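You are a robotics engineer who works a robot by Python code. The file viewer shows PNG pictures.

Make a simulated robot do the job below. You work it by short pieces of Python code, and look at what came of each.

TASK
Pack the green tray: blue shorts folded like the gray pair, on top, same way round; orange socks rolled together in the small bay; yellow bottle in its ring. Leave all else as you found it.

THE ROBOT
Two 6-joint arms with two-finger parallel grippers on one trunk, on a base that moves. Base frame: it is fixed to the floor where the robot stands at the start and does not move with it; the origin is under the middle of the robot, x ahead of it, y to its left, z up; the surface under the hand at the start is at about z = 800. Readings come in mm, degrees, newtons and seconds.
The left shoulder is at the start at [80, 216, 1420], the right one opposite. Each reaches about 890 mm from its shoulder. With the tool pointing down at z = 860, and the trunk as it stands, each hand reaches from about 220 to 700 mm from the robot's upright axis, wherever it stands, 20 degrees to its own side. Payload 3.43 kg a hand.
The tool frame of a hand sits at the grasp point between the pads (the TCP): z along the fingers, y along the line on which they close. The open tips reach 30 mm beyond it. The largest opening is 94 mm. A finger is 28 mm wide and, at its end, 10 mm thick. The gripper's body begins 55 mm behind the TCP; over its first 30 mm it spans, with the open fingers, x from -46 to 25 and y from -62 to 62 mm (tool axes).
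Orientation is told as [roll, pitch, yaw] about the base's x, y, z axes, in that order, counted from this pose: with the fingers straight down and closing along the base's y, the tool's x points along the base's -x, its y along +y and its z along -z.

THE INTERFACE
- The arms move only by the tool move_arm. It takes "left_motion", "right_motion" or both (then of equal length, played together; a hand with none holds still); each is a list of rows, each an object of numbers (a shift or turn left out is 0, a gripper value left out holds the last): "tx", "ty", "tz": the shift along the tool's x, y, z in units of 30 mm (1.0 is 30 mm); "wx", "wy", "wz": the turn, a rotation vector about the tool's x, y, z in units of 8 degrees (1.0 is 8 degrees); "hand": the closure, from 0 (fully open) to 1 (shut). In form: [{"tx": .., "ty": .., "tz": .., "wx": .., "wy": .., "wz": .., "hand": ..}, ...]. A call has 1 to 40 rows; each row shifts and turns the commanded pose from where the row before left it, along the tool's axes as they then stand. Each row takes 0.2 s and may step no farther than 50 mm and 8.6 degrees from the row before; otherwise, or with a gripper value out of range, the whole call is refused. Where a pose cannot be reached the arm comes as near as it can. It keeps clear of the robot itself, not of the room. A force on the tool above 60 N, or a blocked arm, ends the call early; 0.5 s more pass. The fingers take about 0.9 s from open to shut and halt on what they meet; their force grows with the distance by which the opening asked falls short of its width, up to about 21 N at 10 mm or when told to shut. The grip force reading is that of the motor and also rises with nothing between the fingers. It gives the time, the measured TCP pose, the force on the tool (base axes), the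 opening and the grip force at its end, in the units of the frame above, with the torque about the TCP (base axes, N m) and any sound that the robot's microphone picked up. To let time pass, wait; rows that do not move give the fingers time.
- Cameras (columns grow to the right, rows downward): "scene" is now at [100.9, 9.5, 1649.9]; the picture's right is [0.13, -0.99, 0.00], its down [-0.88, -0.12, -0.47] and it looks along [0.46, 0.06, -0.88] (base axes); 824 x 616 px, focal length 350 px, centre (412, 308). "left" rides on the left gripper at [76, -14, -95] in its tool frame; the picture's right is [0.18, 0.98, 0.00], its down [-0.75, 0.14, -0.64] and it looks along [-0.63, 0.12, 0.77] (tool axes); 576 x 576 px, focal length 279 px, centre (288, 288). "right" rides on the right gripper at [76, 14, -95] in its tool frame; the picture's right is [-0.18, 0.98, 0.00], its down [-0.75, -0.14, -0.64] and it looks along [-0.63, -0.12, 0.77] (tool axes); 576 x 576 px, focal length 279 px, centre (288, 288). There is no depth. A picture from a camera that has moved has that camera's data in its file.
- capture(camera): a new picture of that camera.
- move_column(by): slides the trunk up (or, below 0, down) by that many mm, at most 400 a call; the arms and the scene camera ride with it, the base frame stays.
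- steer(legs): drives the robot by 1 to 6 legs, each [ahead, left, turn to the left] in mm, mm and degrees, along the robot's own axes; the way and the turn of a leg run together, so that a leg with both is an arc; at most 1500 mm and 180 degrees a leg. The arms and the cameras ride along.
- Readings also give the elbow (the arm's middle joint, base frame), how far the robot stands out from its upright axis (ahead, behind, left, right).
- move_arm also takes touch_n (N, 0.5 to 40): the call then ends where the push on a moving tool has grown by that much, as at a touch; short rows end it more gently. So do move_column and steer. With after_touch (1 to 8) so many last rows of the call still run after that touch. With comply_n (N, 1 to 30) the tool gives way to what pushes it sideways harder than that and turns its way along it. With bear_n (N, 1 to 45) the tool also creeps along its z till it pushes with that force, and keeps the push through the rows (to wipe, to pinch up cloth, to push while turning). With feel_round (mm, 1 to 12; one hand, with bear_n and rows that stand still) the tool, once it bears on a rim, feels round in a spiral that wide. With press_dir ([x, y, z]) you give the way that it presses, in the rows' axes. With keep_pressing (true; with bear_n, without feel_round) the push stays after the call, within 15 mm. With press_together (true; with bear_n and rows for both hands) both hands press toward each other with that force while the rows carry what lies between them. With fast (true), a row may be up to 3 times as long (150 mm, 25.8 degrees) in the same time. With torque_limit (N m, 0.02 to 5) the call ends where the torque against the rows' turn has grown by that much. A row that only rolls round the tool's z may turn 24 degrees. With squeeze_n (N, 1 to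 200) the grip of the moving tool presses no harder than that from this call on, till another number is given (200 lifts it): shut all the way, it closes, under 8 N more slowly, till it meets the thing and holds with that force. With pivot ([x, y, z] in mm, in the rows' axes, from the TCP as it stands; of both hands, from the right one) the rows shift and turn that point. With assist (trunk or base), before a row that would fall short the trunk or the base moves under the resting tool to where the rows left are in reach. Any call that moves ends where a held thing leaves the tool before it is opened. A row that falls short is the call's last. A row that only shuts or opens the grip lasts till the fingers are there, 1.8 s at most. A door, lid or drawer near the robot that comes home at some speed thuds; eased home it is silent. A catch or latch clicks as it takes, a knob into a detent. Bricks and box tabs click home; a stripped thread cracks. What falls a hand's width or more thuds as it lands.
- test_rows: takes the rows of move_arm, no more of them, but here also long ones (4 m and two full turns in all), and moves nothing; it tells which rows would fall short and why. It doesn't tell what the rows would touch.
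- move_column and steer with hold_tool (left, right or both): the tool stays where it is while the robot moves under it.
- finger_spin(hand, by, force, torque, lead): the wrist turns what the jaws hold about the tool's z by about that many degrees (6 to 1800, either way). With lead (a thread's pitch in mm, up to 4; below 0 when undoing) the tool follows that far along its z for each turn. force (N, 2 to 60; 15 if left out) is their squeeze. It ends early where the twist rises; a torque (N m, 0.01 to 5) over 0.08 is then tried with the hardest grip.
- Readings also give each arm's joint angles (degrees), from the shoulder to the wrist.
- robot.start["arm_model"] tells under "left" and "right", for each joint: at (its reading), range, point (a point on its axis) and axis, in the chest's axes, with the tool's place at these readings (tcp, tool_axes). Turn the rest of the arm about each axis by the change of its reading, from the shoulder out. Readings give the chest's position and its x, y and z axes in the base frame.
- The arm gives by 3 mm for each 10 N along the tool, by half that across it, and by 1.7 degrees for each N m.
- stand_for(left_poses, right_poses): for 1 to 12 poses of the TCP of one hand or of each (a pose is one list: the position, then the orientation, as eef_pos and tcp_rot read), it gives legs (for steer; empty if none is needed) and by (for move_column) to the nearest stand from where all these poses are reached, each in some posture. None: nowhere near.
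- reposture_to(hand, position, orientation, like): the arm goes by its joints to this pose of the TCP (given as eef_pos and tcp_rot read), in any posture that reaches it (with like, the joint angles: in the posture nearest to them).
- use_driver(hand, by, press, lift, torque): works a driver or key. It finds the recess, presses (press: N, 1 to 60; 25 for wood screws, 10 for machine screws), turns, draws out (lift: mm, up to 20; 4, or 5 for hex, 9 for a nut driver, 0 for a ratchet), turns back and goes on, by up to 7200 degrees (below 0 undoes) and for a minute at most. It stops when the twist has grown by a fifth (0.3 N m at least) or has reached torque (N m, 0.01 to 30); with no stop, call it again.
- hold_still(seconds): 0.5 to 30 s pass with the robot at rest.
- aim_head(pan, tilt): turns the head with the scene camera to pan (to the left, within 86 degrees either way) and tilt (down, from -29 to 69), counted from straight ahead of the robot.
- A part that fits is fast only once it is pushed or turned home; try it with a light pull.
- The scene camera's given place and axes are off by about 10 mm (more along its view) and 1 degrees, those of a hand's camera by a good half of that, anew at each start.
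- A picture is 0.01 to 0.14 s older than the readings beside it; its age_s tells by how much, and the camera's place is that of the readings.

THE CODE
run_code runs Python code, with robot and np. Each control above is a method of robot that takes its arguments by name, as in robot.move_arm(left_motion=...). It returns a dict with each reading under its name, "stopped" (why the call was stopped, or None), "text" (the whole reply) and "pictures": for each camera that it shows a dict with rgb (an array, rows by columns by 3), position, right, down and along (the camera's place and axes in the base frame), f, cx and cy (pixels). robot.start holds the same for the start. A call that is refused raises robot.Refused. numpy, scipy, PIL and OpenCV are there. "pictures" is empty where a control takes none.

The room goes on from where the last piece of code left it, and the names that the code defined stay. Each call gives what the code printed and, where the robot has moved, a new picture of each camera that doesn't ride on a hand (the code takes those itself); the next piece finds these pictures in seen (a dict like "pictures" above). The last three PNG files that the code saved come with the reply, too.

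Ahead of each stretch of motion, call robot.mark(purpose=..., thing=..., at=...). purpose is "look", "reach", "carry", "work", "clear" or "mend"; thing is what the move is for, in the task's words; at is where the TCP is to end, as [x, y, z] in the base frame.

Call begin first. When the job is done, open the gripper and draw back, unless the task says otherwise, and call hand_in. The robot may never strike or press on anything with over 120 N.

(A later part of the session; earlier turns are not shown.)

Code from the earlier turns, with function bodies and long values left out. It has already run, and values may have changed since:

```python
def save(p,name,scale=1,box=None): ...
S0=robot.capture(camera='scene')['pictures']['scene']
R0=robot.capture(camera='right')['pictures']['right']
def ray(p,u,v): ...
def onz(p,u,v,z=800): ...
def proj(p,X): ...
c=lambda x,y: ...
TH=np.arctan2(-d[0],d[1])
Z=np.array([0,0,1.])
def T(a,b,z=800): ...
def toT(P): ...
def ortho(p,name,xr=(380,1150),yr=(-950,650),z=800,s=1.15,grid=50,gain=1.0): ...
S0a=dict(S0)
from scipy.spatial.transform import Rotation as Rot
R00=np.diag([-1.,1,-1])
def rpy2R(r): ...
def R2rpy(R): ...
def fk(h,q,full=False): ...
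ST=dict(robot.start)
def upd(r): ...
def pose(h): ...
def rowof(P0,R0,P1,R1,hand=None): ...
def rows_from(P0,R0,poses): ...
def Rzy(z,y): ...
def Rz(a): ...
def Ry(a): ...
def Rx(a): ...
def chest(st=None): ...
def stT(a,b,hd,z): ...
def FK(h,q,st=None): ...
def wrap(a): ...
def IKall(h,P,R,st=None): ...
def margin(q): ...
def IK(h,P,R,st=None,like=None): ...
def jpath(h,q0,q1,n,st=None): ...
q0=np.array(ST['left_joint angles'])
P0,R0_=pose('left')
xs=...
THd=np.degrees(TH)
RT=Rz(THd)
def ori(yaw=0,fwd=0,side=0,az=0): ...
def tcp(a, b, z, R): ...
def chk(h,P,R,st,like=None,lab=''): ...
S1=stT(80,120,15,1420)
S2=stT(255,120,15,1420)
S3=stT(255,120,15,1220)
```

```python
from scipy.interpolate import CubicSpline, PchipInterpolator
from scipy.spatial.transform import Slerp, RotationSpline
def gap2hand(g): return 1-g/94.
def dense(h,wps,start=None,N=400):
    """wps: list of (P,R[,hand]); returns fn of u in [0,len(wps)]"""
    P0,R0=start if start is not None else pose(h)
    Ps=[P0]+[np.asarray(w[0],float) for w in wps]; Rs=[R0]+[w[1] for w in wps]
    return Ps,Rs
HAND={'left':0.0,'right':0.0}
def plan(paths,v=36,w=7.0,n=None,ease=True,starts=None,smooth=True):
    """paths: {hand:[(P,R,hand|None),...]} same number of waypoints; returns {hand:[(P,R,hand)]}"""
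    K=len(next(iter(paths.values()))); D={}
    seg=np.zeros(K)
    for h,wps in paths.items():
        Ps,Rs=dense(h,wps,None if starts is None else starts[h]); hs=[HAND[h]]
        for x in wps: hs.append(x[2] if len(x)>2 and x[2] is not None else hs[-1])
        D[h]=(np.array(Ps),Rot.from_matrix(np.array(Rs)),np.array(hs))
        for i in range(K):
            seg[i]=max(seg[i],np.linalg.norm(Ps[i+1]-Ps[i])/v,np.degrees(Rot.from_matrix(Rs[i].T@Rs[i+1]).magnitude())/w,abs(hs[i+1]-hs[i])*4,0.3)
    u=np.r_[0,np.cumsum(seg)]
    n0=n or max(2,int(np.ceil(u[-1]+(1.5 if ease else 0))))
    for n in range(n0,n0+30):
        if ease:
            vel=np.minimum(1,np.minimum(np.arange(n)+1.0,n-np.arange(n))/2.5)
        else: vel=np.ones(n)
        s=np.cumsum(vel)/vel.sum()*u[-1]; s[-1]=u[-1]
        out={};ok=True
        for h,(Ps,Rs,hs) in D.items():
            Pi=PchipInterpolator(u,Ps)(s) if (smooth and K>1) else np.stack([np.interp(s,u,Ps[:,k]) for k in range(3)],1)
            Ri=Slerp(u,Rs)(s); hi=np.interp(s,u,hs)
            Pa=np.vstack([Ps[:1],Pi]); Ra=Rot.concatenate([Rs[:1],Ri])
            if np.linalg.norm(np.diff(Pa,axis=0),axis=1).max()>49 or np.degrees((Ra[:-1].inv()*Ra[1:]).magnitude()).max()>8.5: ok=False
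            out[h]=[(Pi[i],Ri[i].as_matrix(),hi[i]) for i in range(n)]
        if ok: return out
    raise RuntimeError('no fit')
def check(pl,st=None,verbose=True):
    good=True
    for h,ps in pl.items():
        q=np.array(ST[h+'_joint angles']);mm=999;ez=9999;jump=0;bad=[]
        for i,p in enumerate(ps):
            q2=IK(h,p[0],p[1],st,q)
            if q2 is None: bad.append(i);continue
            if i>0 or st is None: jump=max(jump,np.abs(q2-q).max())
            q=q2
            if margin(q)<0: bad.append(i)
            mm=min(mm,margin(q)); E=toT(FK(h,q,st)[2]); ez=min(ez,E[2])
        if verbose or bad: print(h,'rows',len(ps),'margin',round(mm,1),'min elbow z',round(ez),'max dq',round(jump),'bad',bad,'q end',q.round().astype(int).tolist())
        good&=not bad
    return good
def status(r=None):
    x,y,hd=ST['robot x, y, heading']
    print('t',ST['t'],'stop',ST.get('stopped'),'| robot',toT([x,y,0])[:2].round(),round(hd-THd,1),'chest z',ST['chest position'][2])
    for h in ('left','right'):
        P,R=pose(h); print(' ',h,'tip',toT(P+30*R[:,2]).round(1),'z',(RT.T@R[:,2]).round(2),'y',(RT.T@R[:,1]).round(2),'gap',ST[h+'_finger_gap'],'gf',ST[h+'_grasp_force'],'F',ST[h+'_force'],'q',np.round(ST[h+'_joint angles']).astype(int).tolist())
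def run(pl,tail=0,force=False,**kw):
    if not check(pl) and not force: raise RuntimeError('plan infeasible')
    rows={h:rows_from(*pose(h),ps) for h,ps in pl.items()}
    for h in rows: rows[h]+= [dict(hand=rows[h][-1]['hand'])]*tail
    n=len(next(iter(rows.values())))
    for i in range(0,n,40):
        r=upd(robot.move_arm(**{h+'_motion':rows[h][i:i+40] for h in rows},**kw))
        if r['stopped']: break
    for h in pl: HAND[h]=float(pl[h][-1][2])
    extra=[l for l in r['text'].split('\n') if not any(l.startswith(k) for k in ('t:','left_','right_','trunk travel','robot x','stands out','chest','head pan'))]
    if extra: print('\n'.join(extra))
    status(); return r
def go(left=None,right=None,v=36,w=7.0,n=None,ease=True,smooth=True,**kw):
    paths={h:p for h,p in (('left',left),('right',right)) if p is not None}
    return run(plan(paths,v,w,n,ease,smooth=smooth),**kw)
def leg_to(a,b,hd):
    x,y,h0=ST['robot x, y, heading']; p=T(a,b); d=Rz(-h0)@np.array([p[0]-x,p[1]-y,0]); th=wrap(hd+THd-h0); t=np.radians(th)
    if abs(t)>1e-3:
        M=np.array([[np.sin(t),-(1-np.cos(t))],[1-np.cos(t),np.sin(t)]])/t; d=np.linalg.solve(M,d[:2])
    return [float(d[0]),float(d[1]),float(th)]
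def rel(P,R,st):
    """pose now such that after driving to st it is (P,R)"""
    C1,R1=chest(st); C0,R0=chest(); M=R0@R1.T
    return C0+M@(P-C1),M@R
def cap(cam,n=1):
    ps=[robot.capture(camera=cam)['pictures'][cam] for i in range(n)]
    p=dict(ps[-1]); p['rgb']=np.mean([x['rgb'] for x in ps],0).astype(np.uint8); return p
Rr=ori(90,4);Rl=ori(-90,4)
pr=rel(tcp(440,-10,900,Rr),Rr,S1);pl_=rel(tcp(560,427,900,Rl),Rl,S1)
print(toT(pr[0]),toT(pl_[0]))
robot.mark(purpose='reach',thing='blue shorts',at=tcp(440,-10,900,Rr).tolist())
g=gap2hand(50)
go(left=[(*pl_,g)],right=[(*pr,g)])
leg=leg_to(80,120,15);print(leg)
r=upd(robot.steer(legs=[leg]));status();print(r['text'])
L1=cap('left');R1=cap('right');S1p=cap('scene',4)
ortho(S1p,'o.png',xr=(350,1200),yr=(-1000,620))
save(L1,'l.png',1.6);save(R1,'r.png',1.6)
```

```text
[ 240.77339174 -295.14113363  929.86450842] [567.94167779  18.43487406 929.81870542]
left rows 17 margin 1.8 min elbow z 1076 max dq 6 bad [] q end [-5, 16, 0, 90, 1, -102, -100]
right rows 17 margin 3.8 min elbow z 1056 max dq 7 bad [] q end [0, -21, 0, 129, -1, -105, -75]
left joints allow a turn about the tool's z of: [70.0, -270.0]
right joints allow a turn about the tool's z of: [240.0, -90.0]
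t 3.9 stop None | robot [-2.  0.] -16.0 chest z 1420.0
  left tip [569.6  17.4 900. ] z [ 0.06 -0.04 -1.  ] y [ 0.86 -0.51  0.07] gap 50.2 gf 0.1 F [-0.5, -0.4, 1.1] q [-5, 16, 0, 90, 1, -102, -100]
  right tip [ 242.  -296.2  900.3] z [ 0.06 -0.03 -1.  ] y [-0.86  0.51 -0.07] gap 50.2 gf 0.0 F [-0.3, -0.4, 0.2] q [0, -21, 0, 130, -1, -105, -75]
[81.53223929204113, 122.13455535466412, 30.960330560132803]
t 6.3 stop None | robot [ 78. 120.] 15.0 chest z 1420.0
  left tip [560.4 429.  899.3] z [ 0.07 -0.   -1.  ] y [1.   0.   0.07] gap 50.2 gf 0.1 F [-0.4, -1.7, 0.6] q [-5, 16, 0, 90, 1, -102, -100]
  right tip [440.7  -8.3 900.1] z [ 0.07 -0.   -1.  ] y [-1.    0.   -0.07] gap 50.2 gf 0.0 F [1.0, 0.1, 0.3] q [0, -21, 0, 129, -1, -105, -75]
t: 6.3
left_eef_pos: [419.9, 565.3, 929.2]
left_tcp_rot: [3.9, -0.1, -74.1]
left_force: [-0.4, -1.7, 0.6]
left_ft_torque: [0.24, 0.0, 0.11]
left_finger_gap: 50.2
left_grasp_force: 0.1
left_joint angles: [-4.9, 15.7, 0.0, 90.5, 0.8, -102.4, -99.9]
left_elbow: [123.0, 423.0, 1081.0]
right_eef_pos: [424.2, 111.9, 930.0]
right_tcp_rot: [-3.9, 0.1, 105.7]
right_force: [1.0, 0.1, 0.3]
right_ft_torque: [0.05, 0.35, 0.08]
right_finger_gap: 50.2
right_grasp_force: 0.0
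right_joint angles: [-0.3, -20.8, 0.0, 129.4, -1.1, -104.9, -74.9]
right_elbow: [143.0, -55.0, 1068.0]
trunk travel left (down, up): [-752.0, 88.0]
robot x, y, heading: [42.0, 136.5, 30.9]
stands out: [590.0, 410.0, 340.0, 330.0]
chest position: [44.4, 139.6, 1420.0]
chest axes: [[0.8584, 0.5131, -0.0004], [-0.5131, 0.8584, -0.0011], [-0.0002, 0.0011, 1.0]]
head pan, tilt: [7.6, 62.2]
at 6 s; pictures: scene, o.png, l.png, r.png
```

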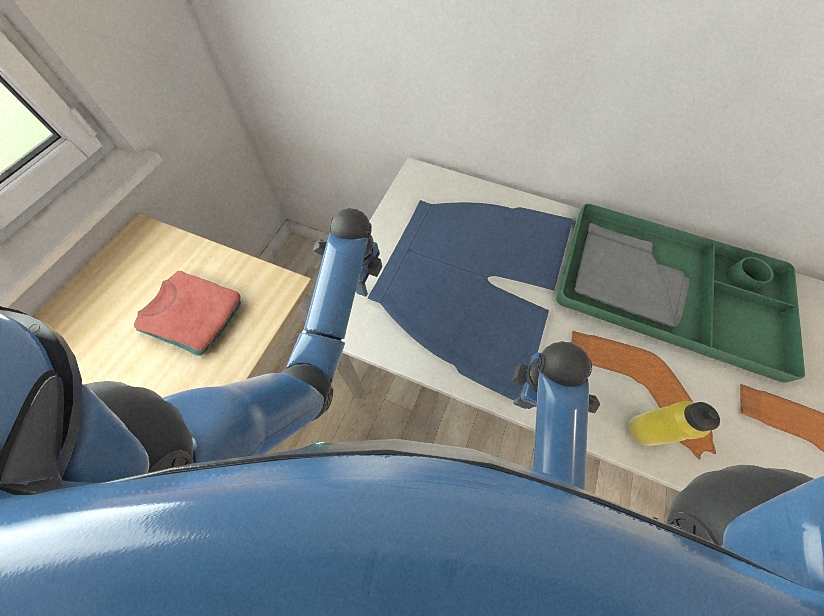

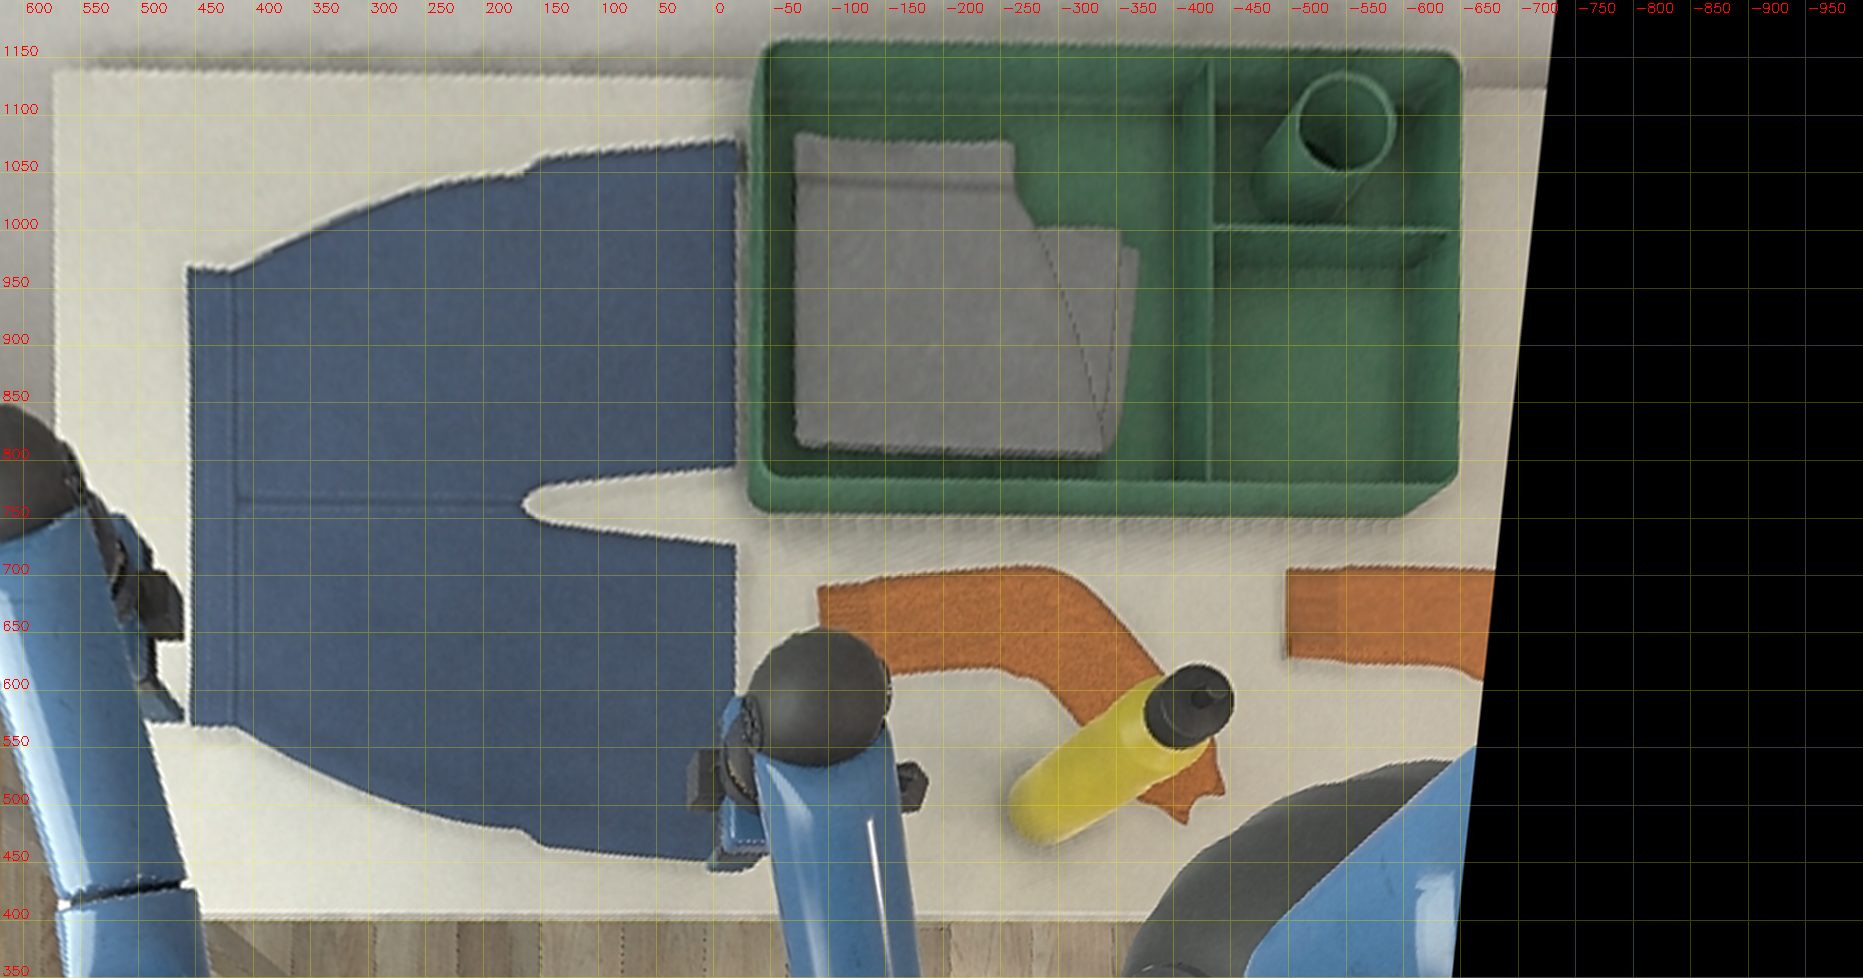

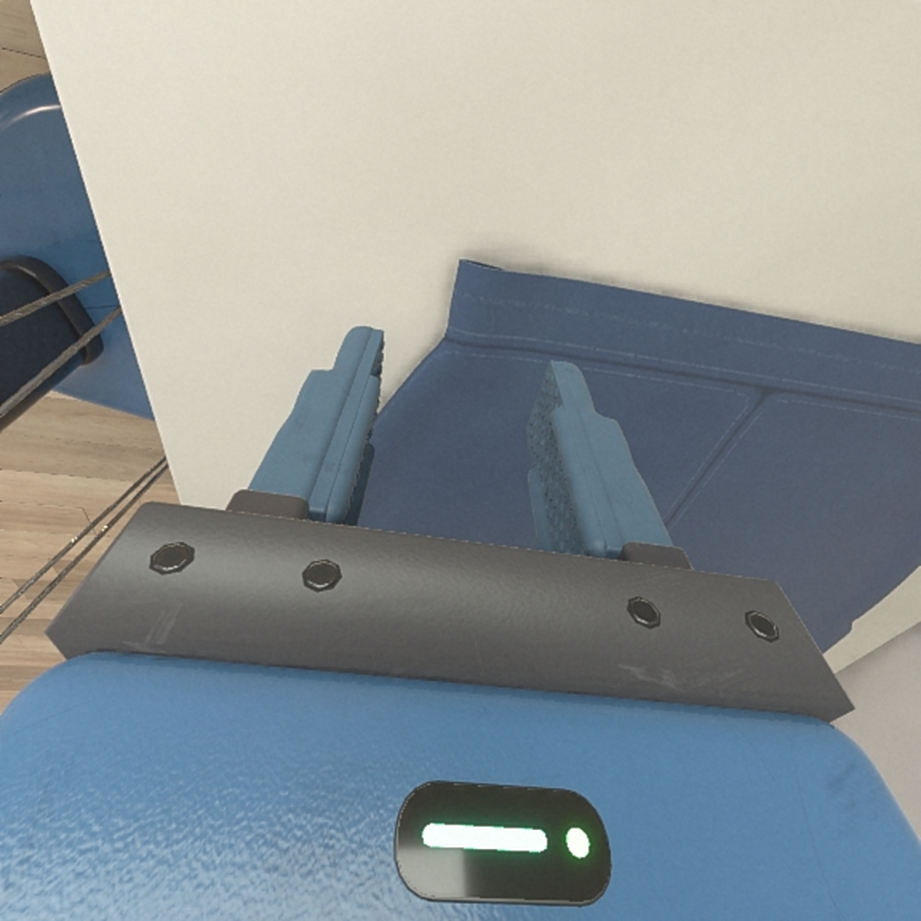

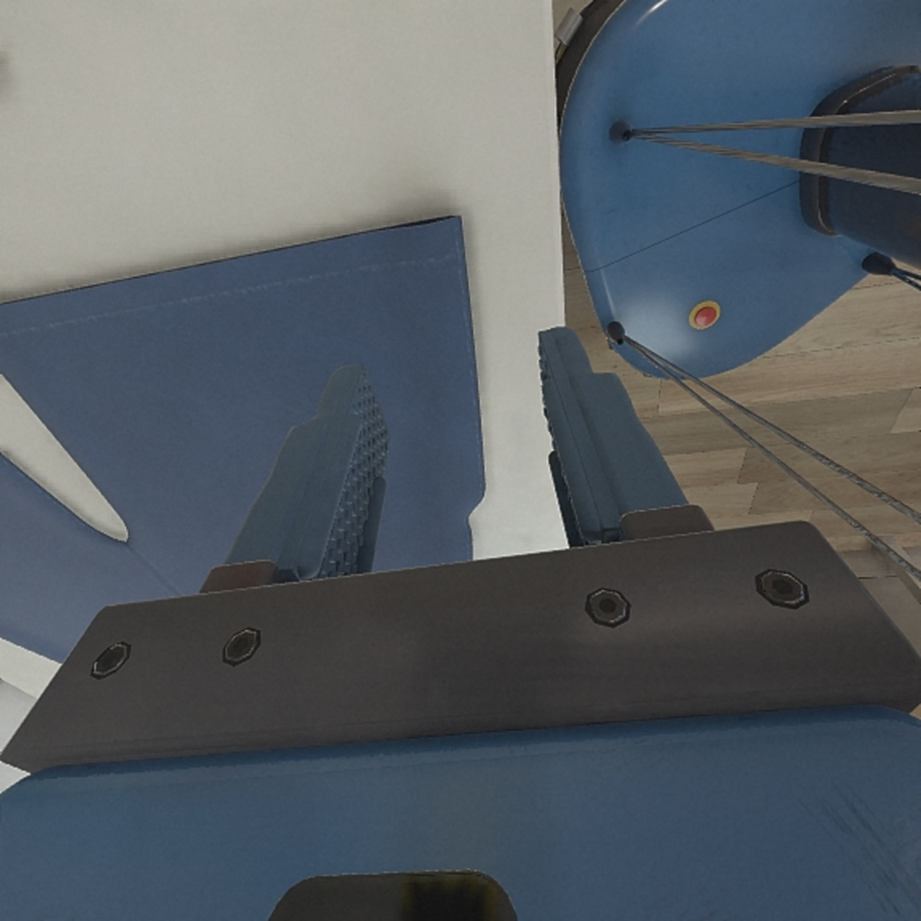

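```python
def tri(obs):
    Am=np.zeros((3,3));bm=np.zeros(3);rs=[]
    for p,u,v in obs:
        d=ray(p,u,v);M=np.eye(3)-np.outer(d,d);Am+=M;bm+=M@p['position'];rs.append((M,p['position']))
    X=np.linalg.solve(Am,bm); return X,[round(float(np.linalg.norm(M@(X-o))),1) for M,o in rs]
C,RC=chest(); 
def toR(P): X=RC.T@(P-np.array([C[0],C[1],0])); return X
def plane(p,q1,q2,s=1.6):
    n=np.cross(ray(p,q1[0]/s,q1[1]/s),ray(p,q2[0]/s,q2[1]/s)); n/=np.linalg.norm(n); return n,n@p['position']
Rw={'r1a':((635,131),(921,118)),'r1b':((635,137),(921,186)),'r2a':((625,338),(921,522)),'r2b':((625,340),(921,572))}
Lw={'l1a':((0,320),(108,274)),'l1b':((0,412),(120,306)),'l2a':((0,612),(166,457)),'l2b':((0,642),(167,461))}
for a_ in Rw:
    for b_ in Lw:
        n1,d1=plane(R1,*Rw[a_]);n2,d2=plane(L1,*Lw[b_])
        print(a_,b_,[toR(np.linalg.solve(np.array([n1,n2,Z]),[d1,d2,z])).round().tolist() for z in (200,300,600,800,1200)])
for z in (150,200,250,300):
    print(z,[toR(onz(R1,u/1.6,v/1.6,z)).round().tolist() for u,v in ((622,130),(616,332),(878,263),(585,270),(800,185),(670,378),(562,150))])
print('wood corner',(lambda X:(toT(X[0]).round(),X[1]))(tri([(S0,147.8,334.3),(S1p,309,279)])))
print('left leg',toT(onz(S1p,358,397,0)).round())
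ortho(L1,'l.png',xr=(450,850),yr=(200,520),s=3,grid=20,z=803)
ortho(R1,'r.png',xr=(370,850),yr=(-100,260),s=2.6,grid=20,z=803)
```

```text
r1a l1a [[-208.0, -9.0, 200.0], [-234.0, -7.0, 300.0], [-310.0, -0.0, 600.0], [-361.0, 4.0, 800.0], [-463.0, 12.0, 1200.0]]
r1a l1b [[-105.0, -53.0, 200.0], [-110.0, -60.0, 300.0], [-125.0, -80.0, 600.0], [-135.0, -94.0, 800.0], [-155.0, -121.0, 1200.0]]
r1a l2a [[159.0, -166.0, 200.0], [133.0, -164.0, 300.0], [56.0, -158.0, 600.0], [4.0, -153.0, 800.0], [-99.0, -145.0, 1200.0]]
r1a l2b [[147.0, -161.0, 200.0], [127.0, -162.0, 300.0], [69.0, -163.0, 600.0], [30.0, -165.0, 800.0], [-48.0, -167.0, 1200.0]]
r1b l1a [[-119.0, 14.0, 200.0], [-134.0, 19.0, 300.0], [-181.0, 32.0, 600.0], [-213.0, 41.0, 800.0], [-275.0, 59.0, 1200.0]]
r1b l1b [[-56.0, -27.0, 200.0], [-57.0, -32.0, 300.0], [-61.0, -46.0, 600.0], [-64.0, -56.0, 800.0], [-69.0, -76.0, 1200.0]]
r1b l2a [[158.0, -167.0, 200.0], [139.0, -160.0, 300.0], [82.0, -140.0, 600.0], [44.0, -127.0, 800.0], [-32.0, -100.0, 1200.0]]
r1b l2b [[148.0, -160.0, 200.0], [134.0, -157.0, 300.0], [91.0, -146.0, 600.0], [63.0, -139.0, 800.0], [7.0, -125.0, 1200.0]]
r2a l1a [[244.0, 106.0, 200.0], [213.0, 107.0, 300.0], [120.0, 109.0, 600.0], [58.0, 110.0, 800.0], [-66.0, 112.0, 1200.0]]
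r2a l1b [[231.0, 124.0, 200.0], [211.0, 109.0, 300.0], [151.0, 65.0, 600.0], [111.0, 35.0, 800.0], [30.0, -24.0, 1200.0]]
r2a l2a [[347.0, -40.0, 200.0], [317.0, -40.0, 300.0], [227.0, -42.0, 600.0], [167.0, -44.0, 800.0], [47.0, -47.0, 1200.0]]
r2a l2b [[333.0, -21.0, 200.0], [307.0, -26.0, 300.0], [228.0, -44.0, 600.0], [175.0, -55.0, 800.0], [69.0, -78.0, 1200.0]]
r2b l1a [[240.0, 105.0, 200.0], [215.0, 107.0, 300.0], [140.0, 114.0, 600.0], [90.0, 118.0, 800.0], [-9.0, 127.0, 1200.0]]
r2b l1b [[229.0, 123.0, 200.0], [213.0, 110.0, 300.0], [164.0, 72.0, 600.0], [132.0, 46.0, 800.0], [66.0, -5.0, 1200.0]]
r2b l2a [[330.0, -51.0, 200.0], [304.0, -48.0, 300.0], [229.0, -41.0, 600.0], [179.0, -36.0, 800.0], [78.0, -25.0, 1200.0]]
r2b l2b [[319.0, -32.0, 200.0], [296.0, -34.0, 300.0], [230.0, -42.0, 600.0], [186.0, -47.0, 800.0], [97.0, -57.0, 1200.0]]
150 [[125.0, -150.0, 150.0], [210.0, 174.0, 150.0], [-233.0, 230.0, 150.0], [233.0, 31.0, 150.0], [-114.0, 44.0, 150.0], [131.0, 323.0, 150.0], [216.0, -164.0, 150.0]]
200 [[134.0, -158.0, 200.0], [214.0, 147.0, 200.0], [-204.0, 201.0, 200.0], [236.0, 12.0, 200.0], [-92.0, 25.0, 200.0], [139.0, 288.0, 200.0], [219.0, -172.0, 200.0]]
250 [[142.0, -166.0, 250.0], [217.0, 121.0, 250.0], [-176.0, 171.0, 250.0], [238.0, -6.0, 250.0], [-70.0, 6.0, 250.0], [147.0, 253.0, 250.0], [223.0, -179.0, 250.0]]
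300 [[151.0, -174.0, 300.0], [221.0, 94.0, 300.0], [-147.0, 141.0, 300.0], [240.0, -24.0, 300.0], [-48.0, -14.0, 300.0], [155.0, 218.0, 300.0], [226.0, -186.0, 300.0]]
wood corner (array([605., 682., 717.]), [5.8, 5.8])
left leg [445. 543.   0.]
at 6 s; pictures: l.png, r.png
```

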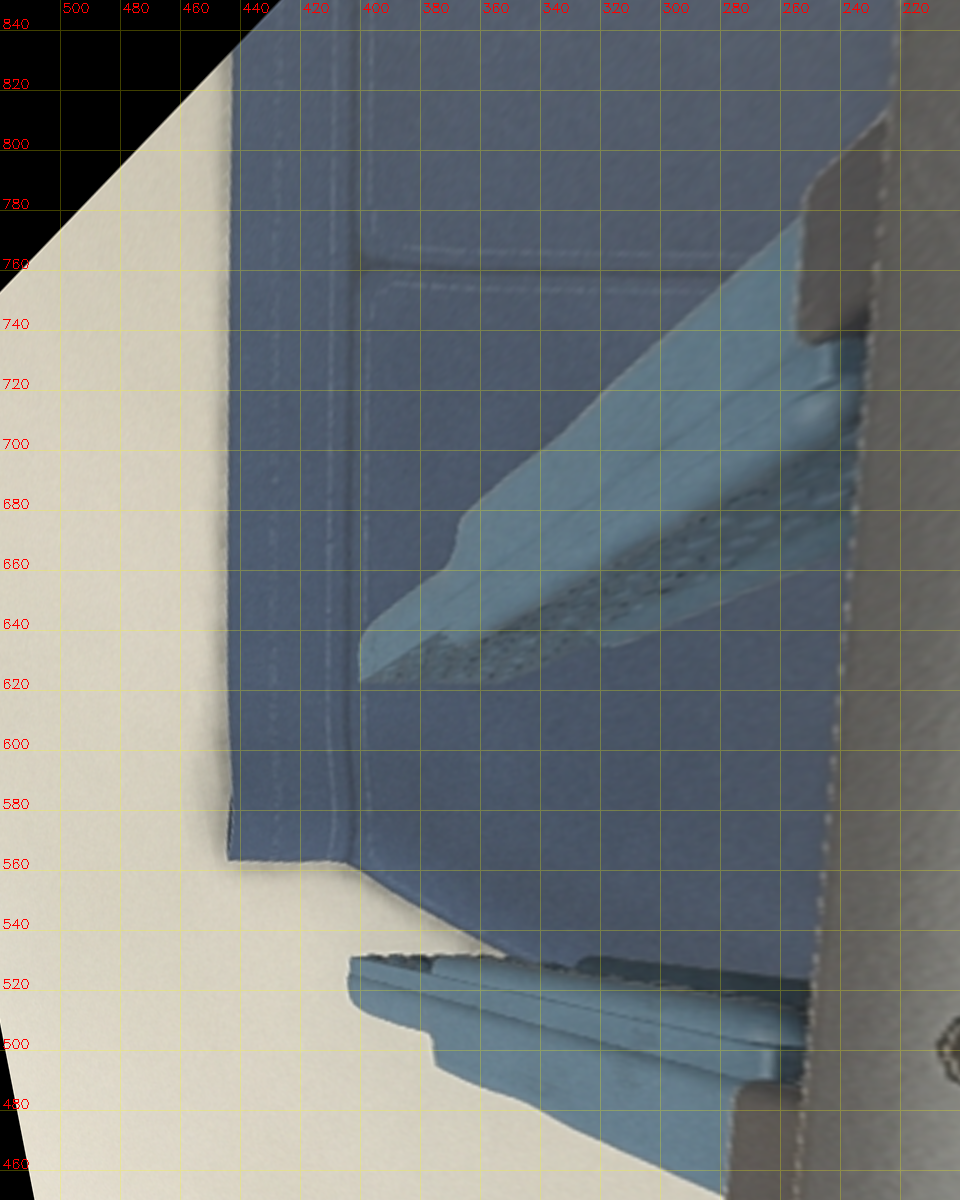

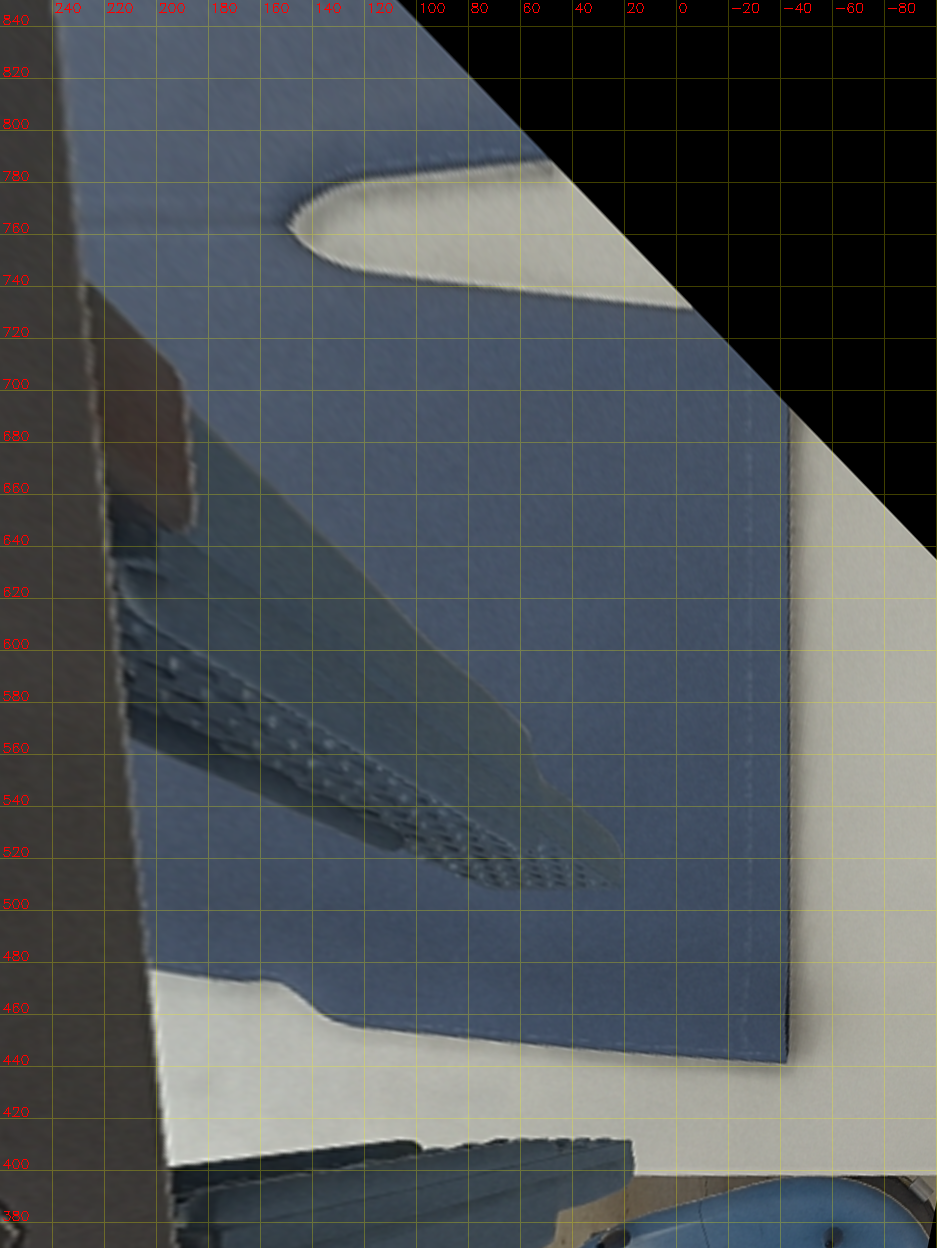

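```python
save(L1,'l.png',4,(0,20,160,420));save(R1,'r.png',4,(330,0,576,400))
for lq,rq in [((45,265),(830,232)),((97,360),(820,110)),((80,310),(803,180))]:
    X,e=tri([(L1,lq[0]/1.6,lq[1]/1.6),(R1,rq[0]/1.6,rq[1]/1.6)]);print(toR(X).round(),e)
```

```text
[-89.  78. 259.] [15.0, 15.0]
[-83. -83. 268.] [1.4, 1.4]
[-72.  -0. 250.] [1.8, 1.8]
at 6 s; pictures: l.png, r.png
```

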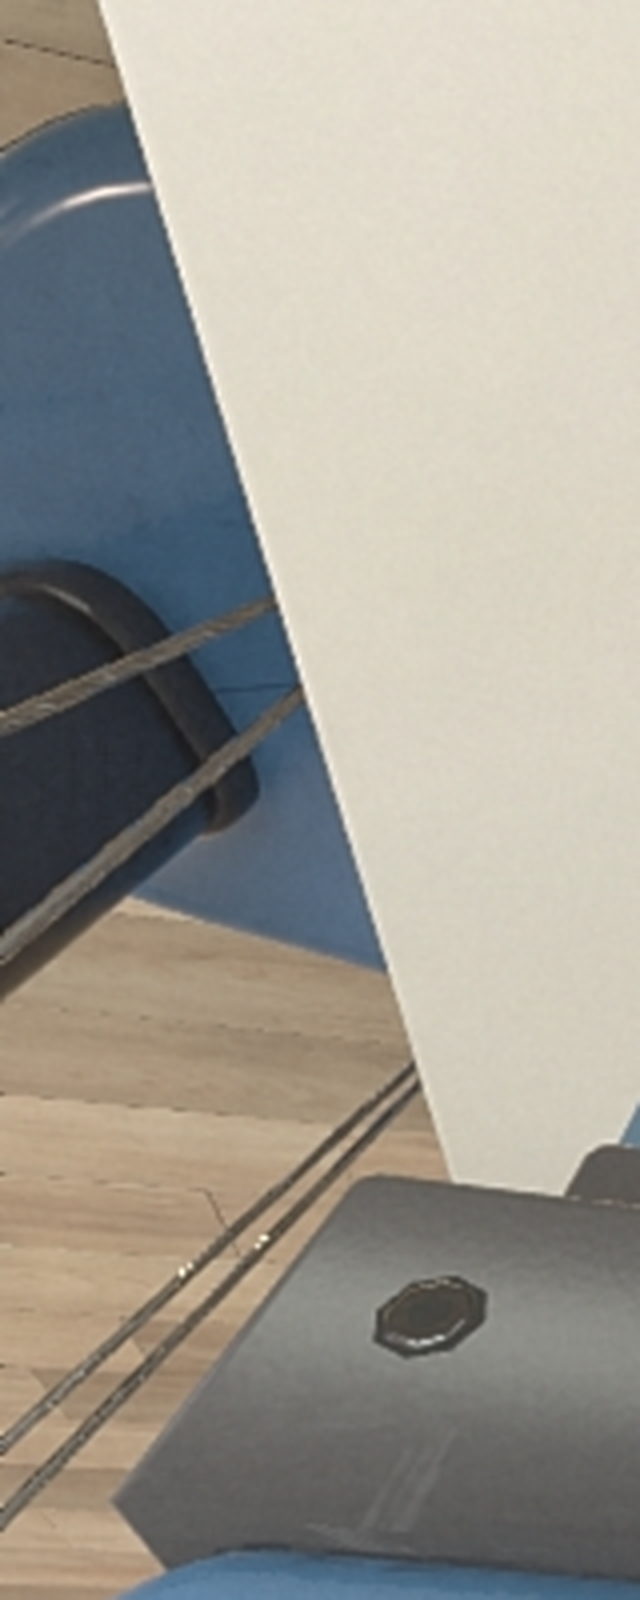

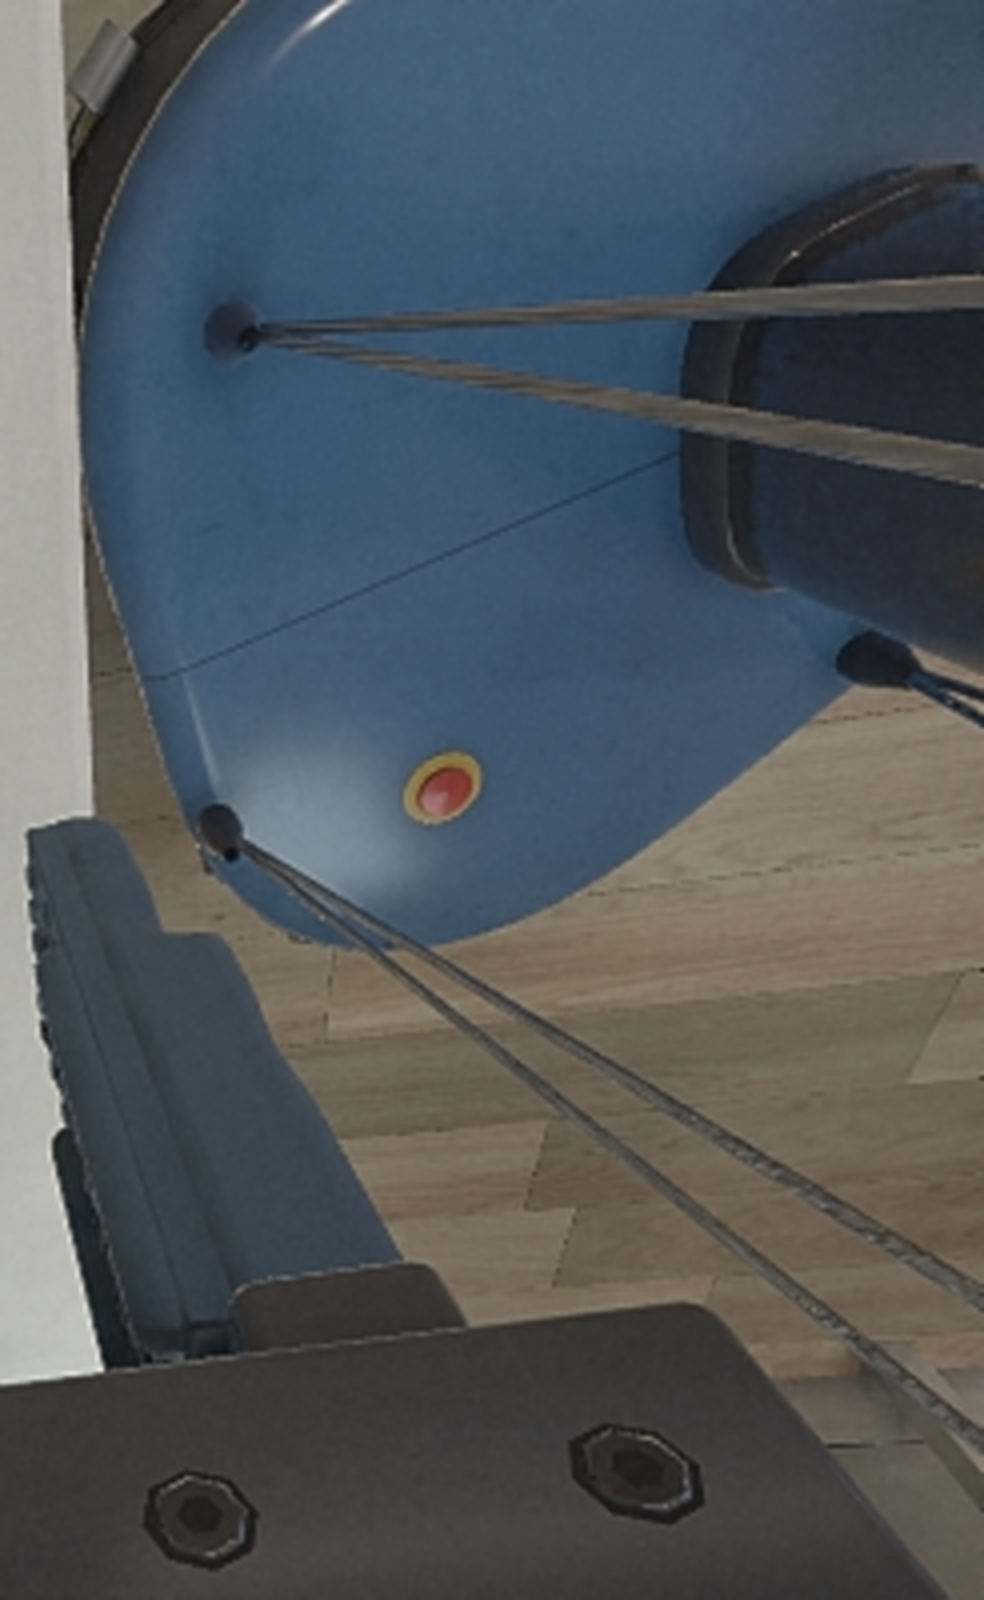

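```python
robot.mark(purpose='reach',thing='blue shorts',at=tcp(453,-15,802,Rr).tolist())
go(left=[(tcp(573,424,815,Rl),Rl)],right=[(tcp(453,-15,815,Rr),Rr)],v=30)
r=upd(robot.move_arm(left_motion=[{}]*3,right_motion=[{}]*3,bear_n=6));print(r['text']);status()
L2=cap('left');R2=cap('right')
save(L2,'l.png',1.6);save(R2,'r.png',1.6)
```

```text
left rows 5 margin 14.5 min elbow z 1081 max dq 5 bad [] q end [-6, 17, 0, 73, 1, -86, -99]
right rows 5 margin 12.0 min elbow z 1067 max dq 5 bad [] q end [2, -20, 0, 114, -1, -90, -77]
left joints allow a turn about the tool's z of: [70.0, -270.0]
right joints allow a turn about the tool's z of: [250.0, -90.0]
t 7.9 stop None | robot [ 78. 120.] 15.0 chest z 1420.0
  left tip [573.1 422.4 815.6] z [ 0.07 -0.   -1.  ] y [ 1.   -0.    0.07] gap 50.2 gf 0.1 F [-1.5, -1.5, 1.2] q [-6, 17, 0, 73, 1, -87, -99]
  right tip [452.9 -15.7 814.7] z [ 0.07 -0.   -1.  ] y [-1.    0.   -0.07] gap 50.2 gf 0.1 F [0.9, -0.6, -1.0] q [2, -20, 0, 114, -1, -90, -77]
t: 9.0
left_eef_pos: [434.0, 562.6, 841.8]
left_tcp_rot: [3.9, -0.1, -74.1]
left_force: [-0.1, -1.8, -0.7]
left_mean force: [-1.09, -1.88, 0.55]
left_ft_torque: [0.15, 0.16, 0.18]
left_finger_gap: 50.2
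left_grasp_force: 0.2
left_joint angles: [-5.8, 17.4, 0.0, 72.3, 0.7, -85.8, -99.2]
left_elbow: [133.0, 425.0, 1085.0]
right_eef_pos: [438.7, 107.8, 837.4]
right_tcp_rot: [-3.9, 0.0, 105.7]
right_force: [0.9, 0.0, -0.2]
right_mean force: [0.79, -0.2, -0.74]
right_ft_torque: [0.0, 0.14, 0.11]
right_finger_gap: 50.2
right_grasp_force: 0.1
right_joint angles: [2.1, -20.0, 0.0, 112.2, -0.9, -88.4, -77.0]
right_elbow: [146.0, -49.0, 1067.0]
left joints allow a turn about the tool's z of: [70.0, -270.0]
right joints allow a turn about the tool's z of: [250.0, -90.0]
trunk travel left (down, up): [-752.0, 88.0]
robot x, y, heading: [42.0, 136.4, 30.9]
stands out: [600.0, 410.0, 340.0, 330.0]
chest position: [44.8, 138.1, 1420.0]
chest axes: [[0.8585, 0.5128, -0.0002], [-0.5128, 0.8585, 0.0], [0.0002, 0.0001, 1.0]]
head pan, tilt: [7.6, 62.2]
t 9.0 stop None | robot [ 78. 120.] 15.0 chest z 1420.0
  left tip [573.3 422.5 811.9] z [ 0.07 -0.   -1.  ] y [1.   0.   0.07] gap 50.2 gf 0.2 F [-0.1, -1.8, -0.7] q [-6, 17, 0, 72, 1, -86, -99]
  right tip [453.5 -16.2 807.5] z [ 0.07 -0.   -1.  ] y [-1.    0.   -0.07] gap 50.2 gf 0.1 F [0.9, 0.0, -0.2] q [2, -20, 0, 112, -1, -88, -77]
at 9 s; pictures: scene, l.png, r.png
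```

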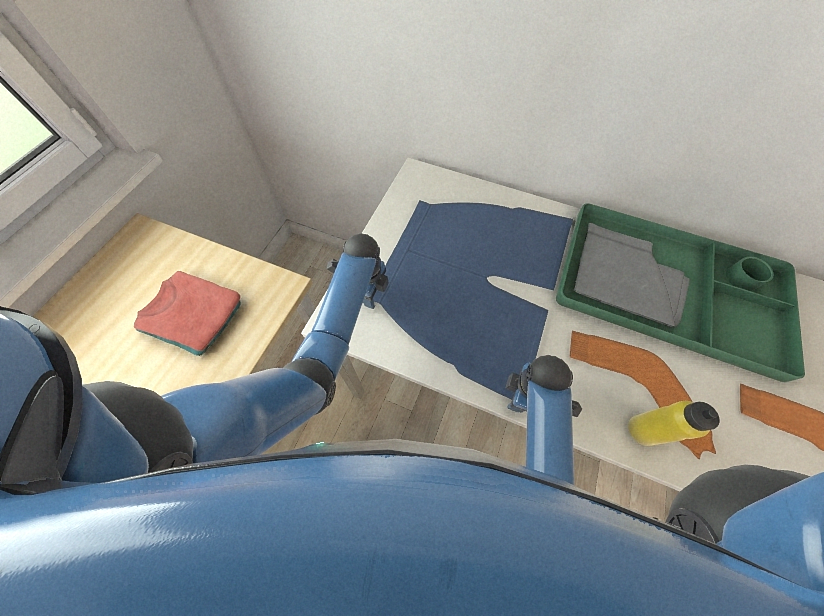

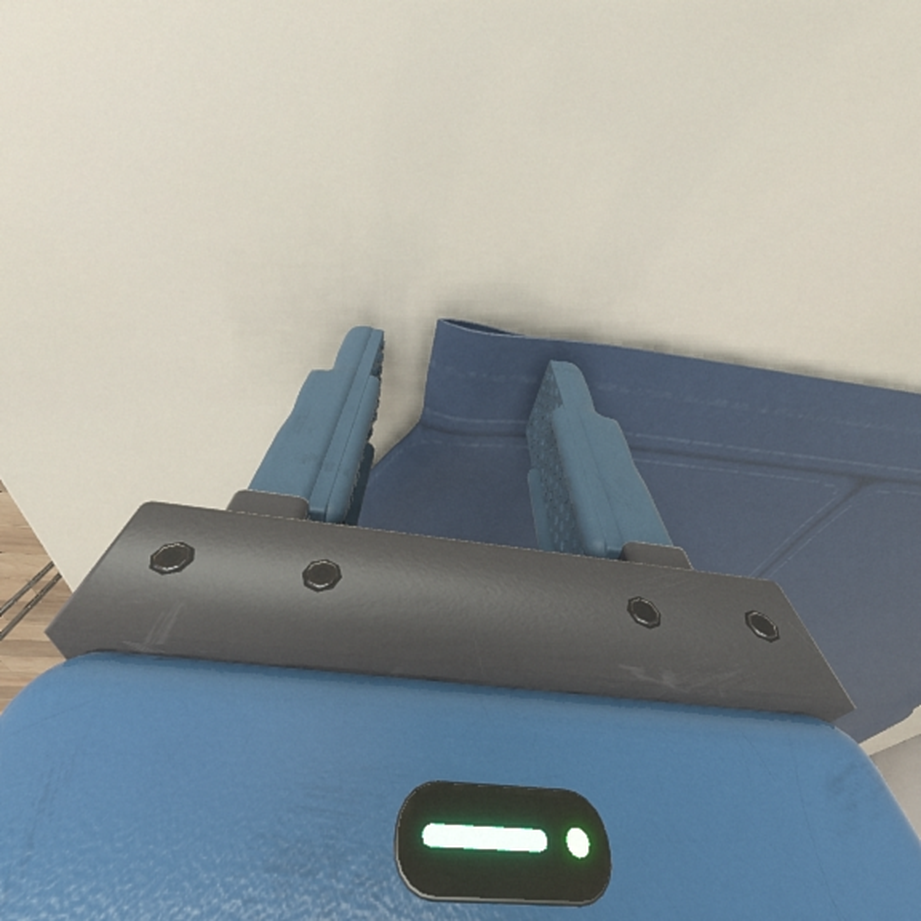

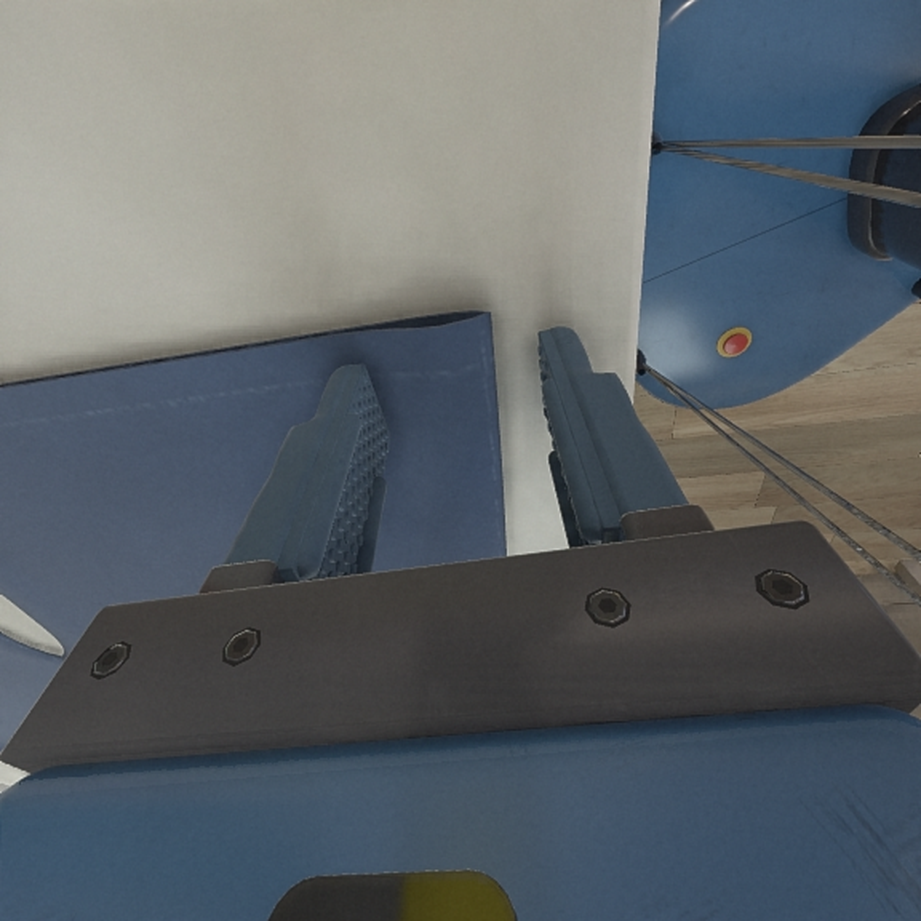

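```python
r=upd(robot.move_arm(left_motion=[dict(tz=0.2)]+[{}]*6,right_motion=[dict(tz=0.1)]+[{}]*6,bear_n=6));print(r['text']);status()
L2=cap('left');R2=cap('right')
save(L2,'l.png',3,(170,150,450,380));save(R2,'r.png',3,(130,150,410,380))
```

```text
t: 10.6
left_eef_pos: [434.3, 562.8, 832.6]
left_tcp_rot: [3.9, -0.1, -74.1]
left_force: [0.9, -0.3, 7.2]
left_mean force: [0.3, -0.45, 5.35]
left_ft_torque: [-0.07, 0.33, 0.3]
left_finger_gap: 50.2
left_grasp_force: 0.0
left_joint angles: [-5.8, 17.8, 0.0, 69.9, 0.7, -83.9, -99.2]
left_elbow: [135.0, 426.0, 1087.0]
right_eef_pos: [439.1, 108.0, 832.2]
right_tcp_rot: [-3.7, 0.0, 105.7]
right_force: [0.0, -0.8, 8.3]
right_mean force: [0.04, -0.49, 4.98]
right_ft_torque: [0.01, 0.17, 0.12]
right_finger_gap: 50.2
right_grasp_force: 0.1
right_joint angles: [2.2, -19.6, 0.0, 110.9, -0.9, -87.7, -77.1]
right_elbow: [148.0, -48.0, 1067.0]
left joints allow a turn about the tool's z of: [70.0, -270.0]
right joints allow a turn about the tool's z of: [250.0, -90.0]
trunk travel left (down, up): [-752.0, 88.0]
robot x, y, heading: [42.0, 136.4, 30.8]
stands out: [600.0, 410.0, 340.0, 330.0]
chest position: [43.7, 137.5, 1420.1]
chest axes: [[0.8585, 0.5128, 0.0008], [-0.5128, 0.8585, -0.0001], [-0.0007, -0.0003, 1.0]]
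head pan, tilt: [7.6, 62.2]
t 10.6 stop None | robot [ 78. 120.] 14.9 chest z 1420.1
  left tip [573.6 422.6 802.7] z [ 0.07 -0.   -1.  ] y [1.   0.   0.07] gap 50.2 gf 0.0 F [0.9, -0.3, 7.2] q [-6, 18, 0, 70, 1, -84, -99]
  right tip [453.8 -16.1 802.3] z [ 0.06 -0.   -1.  ] y [-1.    0.   -0.06] gap 50.2 gf 0.1 F [0.0, -0.8, 8.3] q [2, -20, 0, 111, -1, -88, -77]
at 11 s; pictures: scene, l.png, r.png
```

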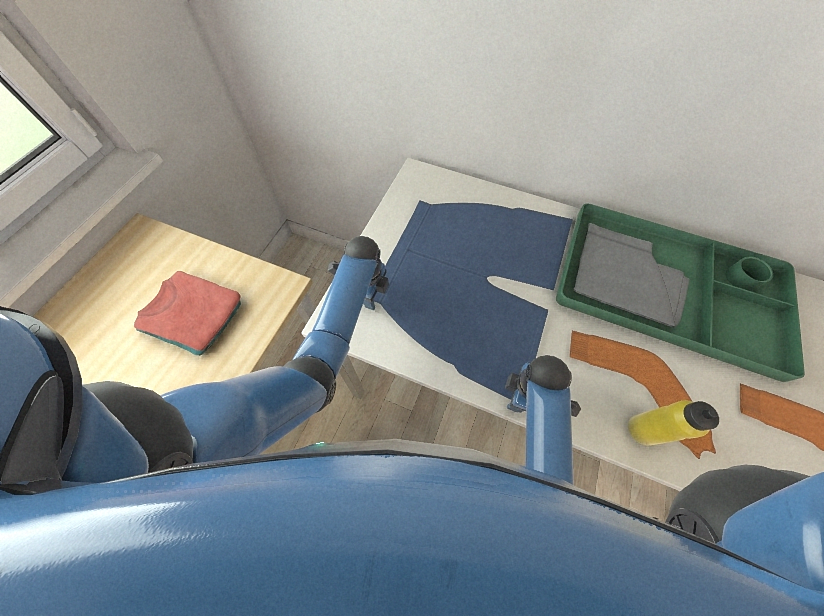

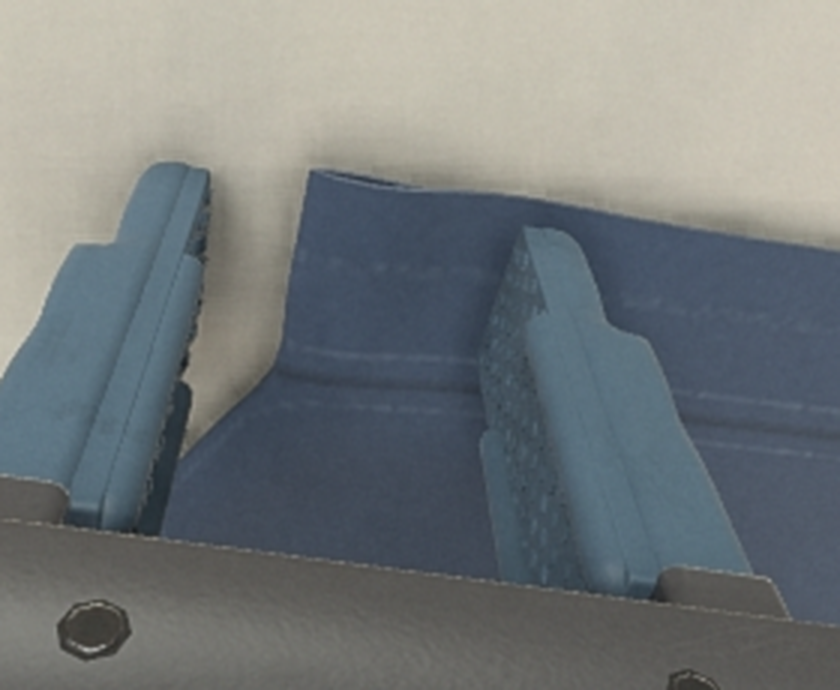

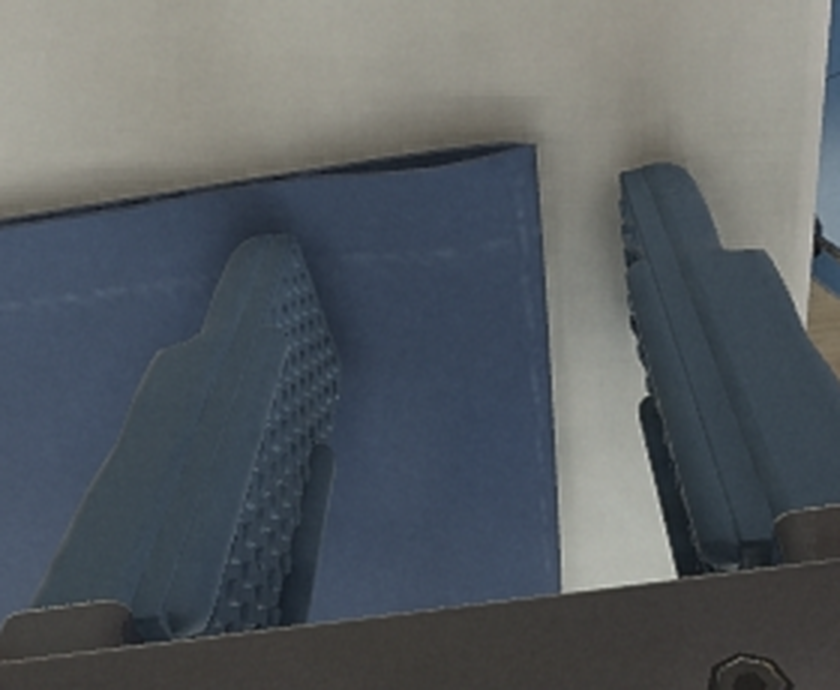

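```python
def pinch(shifts,bear=5,n=5,**kw):
    rows={}
    for h,d in shifts.items():
        P,R=pose(h); t=R.T@(RT@np.array(d,float))/30/n; h0=HAND[h]
        rs=[]
        for i in range(n+2):
            row=dict(hand=float(min(1,h0+(1-h0)*(i+1)/n)))
            if 1<=i<=n: row.update(tx=float(t[0]),ty=float(t[1]),tz=float(t[2]))
            rs.append(row)
        rows[h+'_motion']=rs+[dict(hand=1.0)]*2; HAND[h]=1.0
    r=upd(robot.move_arm(**rows,**({'bear_n':bear} if bear else {}),**kw)); status(); return r
robot.mark(purpose='reach',thing='blue shorts',at=tcp(471,-15,801,Rr).tolist())
r=pinch({'left':(18,0,-1.7),'right':(18,0,-1.7)})
L2=cap('left');R2=cap('right')
save(L2,'l.png',3,(150,130,450,380));save(R2,'r.png',3,(130,130,430,380))
```

```text
t 13.0 stop None | robot [ 78. 120.] 14.9 chest z 1420.0
  left tip [590.6 422.2 803.4] z [ 0.07  0.   -1.  ] y [1.   0.   0.07] gap 4.4 gf 5.0 F [-1.1, -2.3, 5.1] q [-6, 21, 0, 65, 1, -82, -99]
  right tip [471.4 -15.8 802.3] z [ 0.07  0.   -1.  ] y [-1.    0.   -0.07] gap 6.8 gf 10.6 F [-0.9, 0.1, 2.9] q [3, -17, 0, 109, -1, -88, -78]
at 13 s; pictures: scene, l.png, r.png
```

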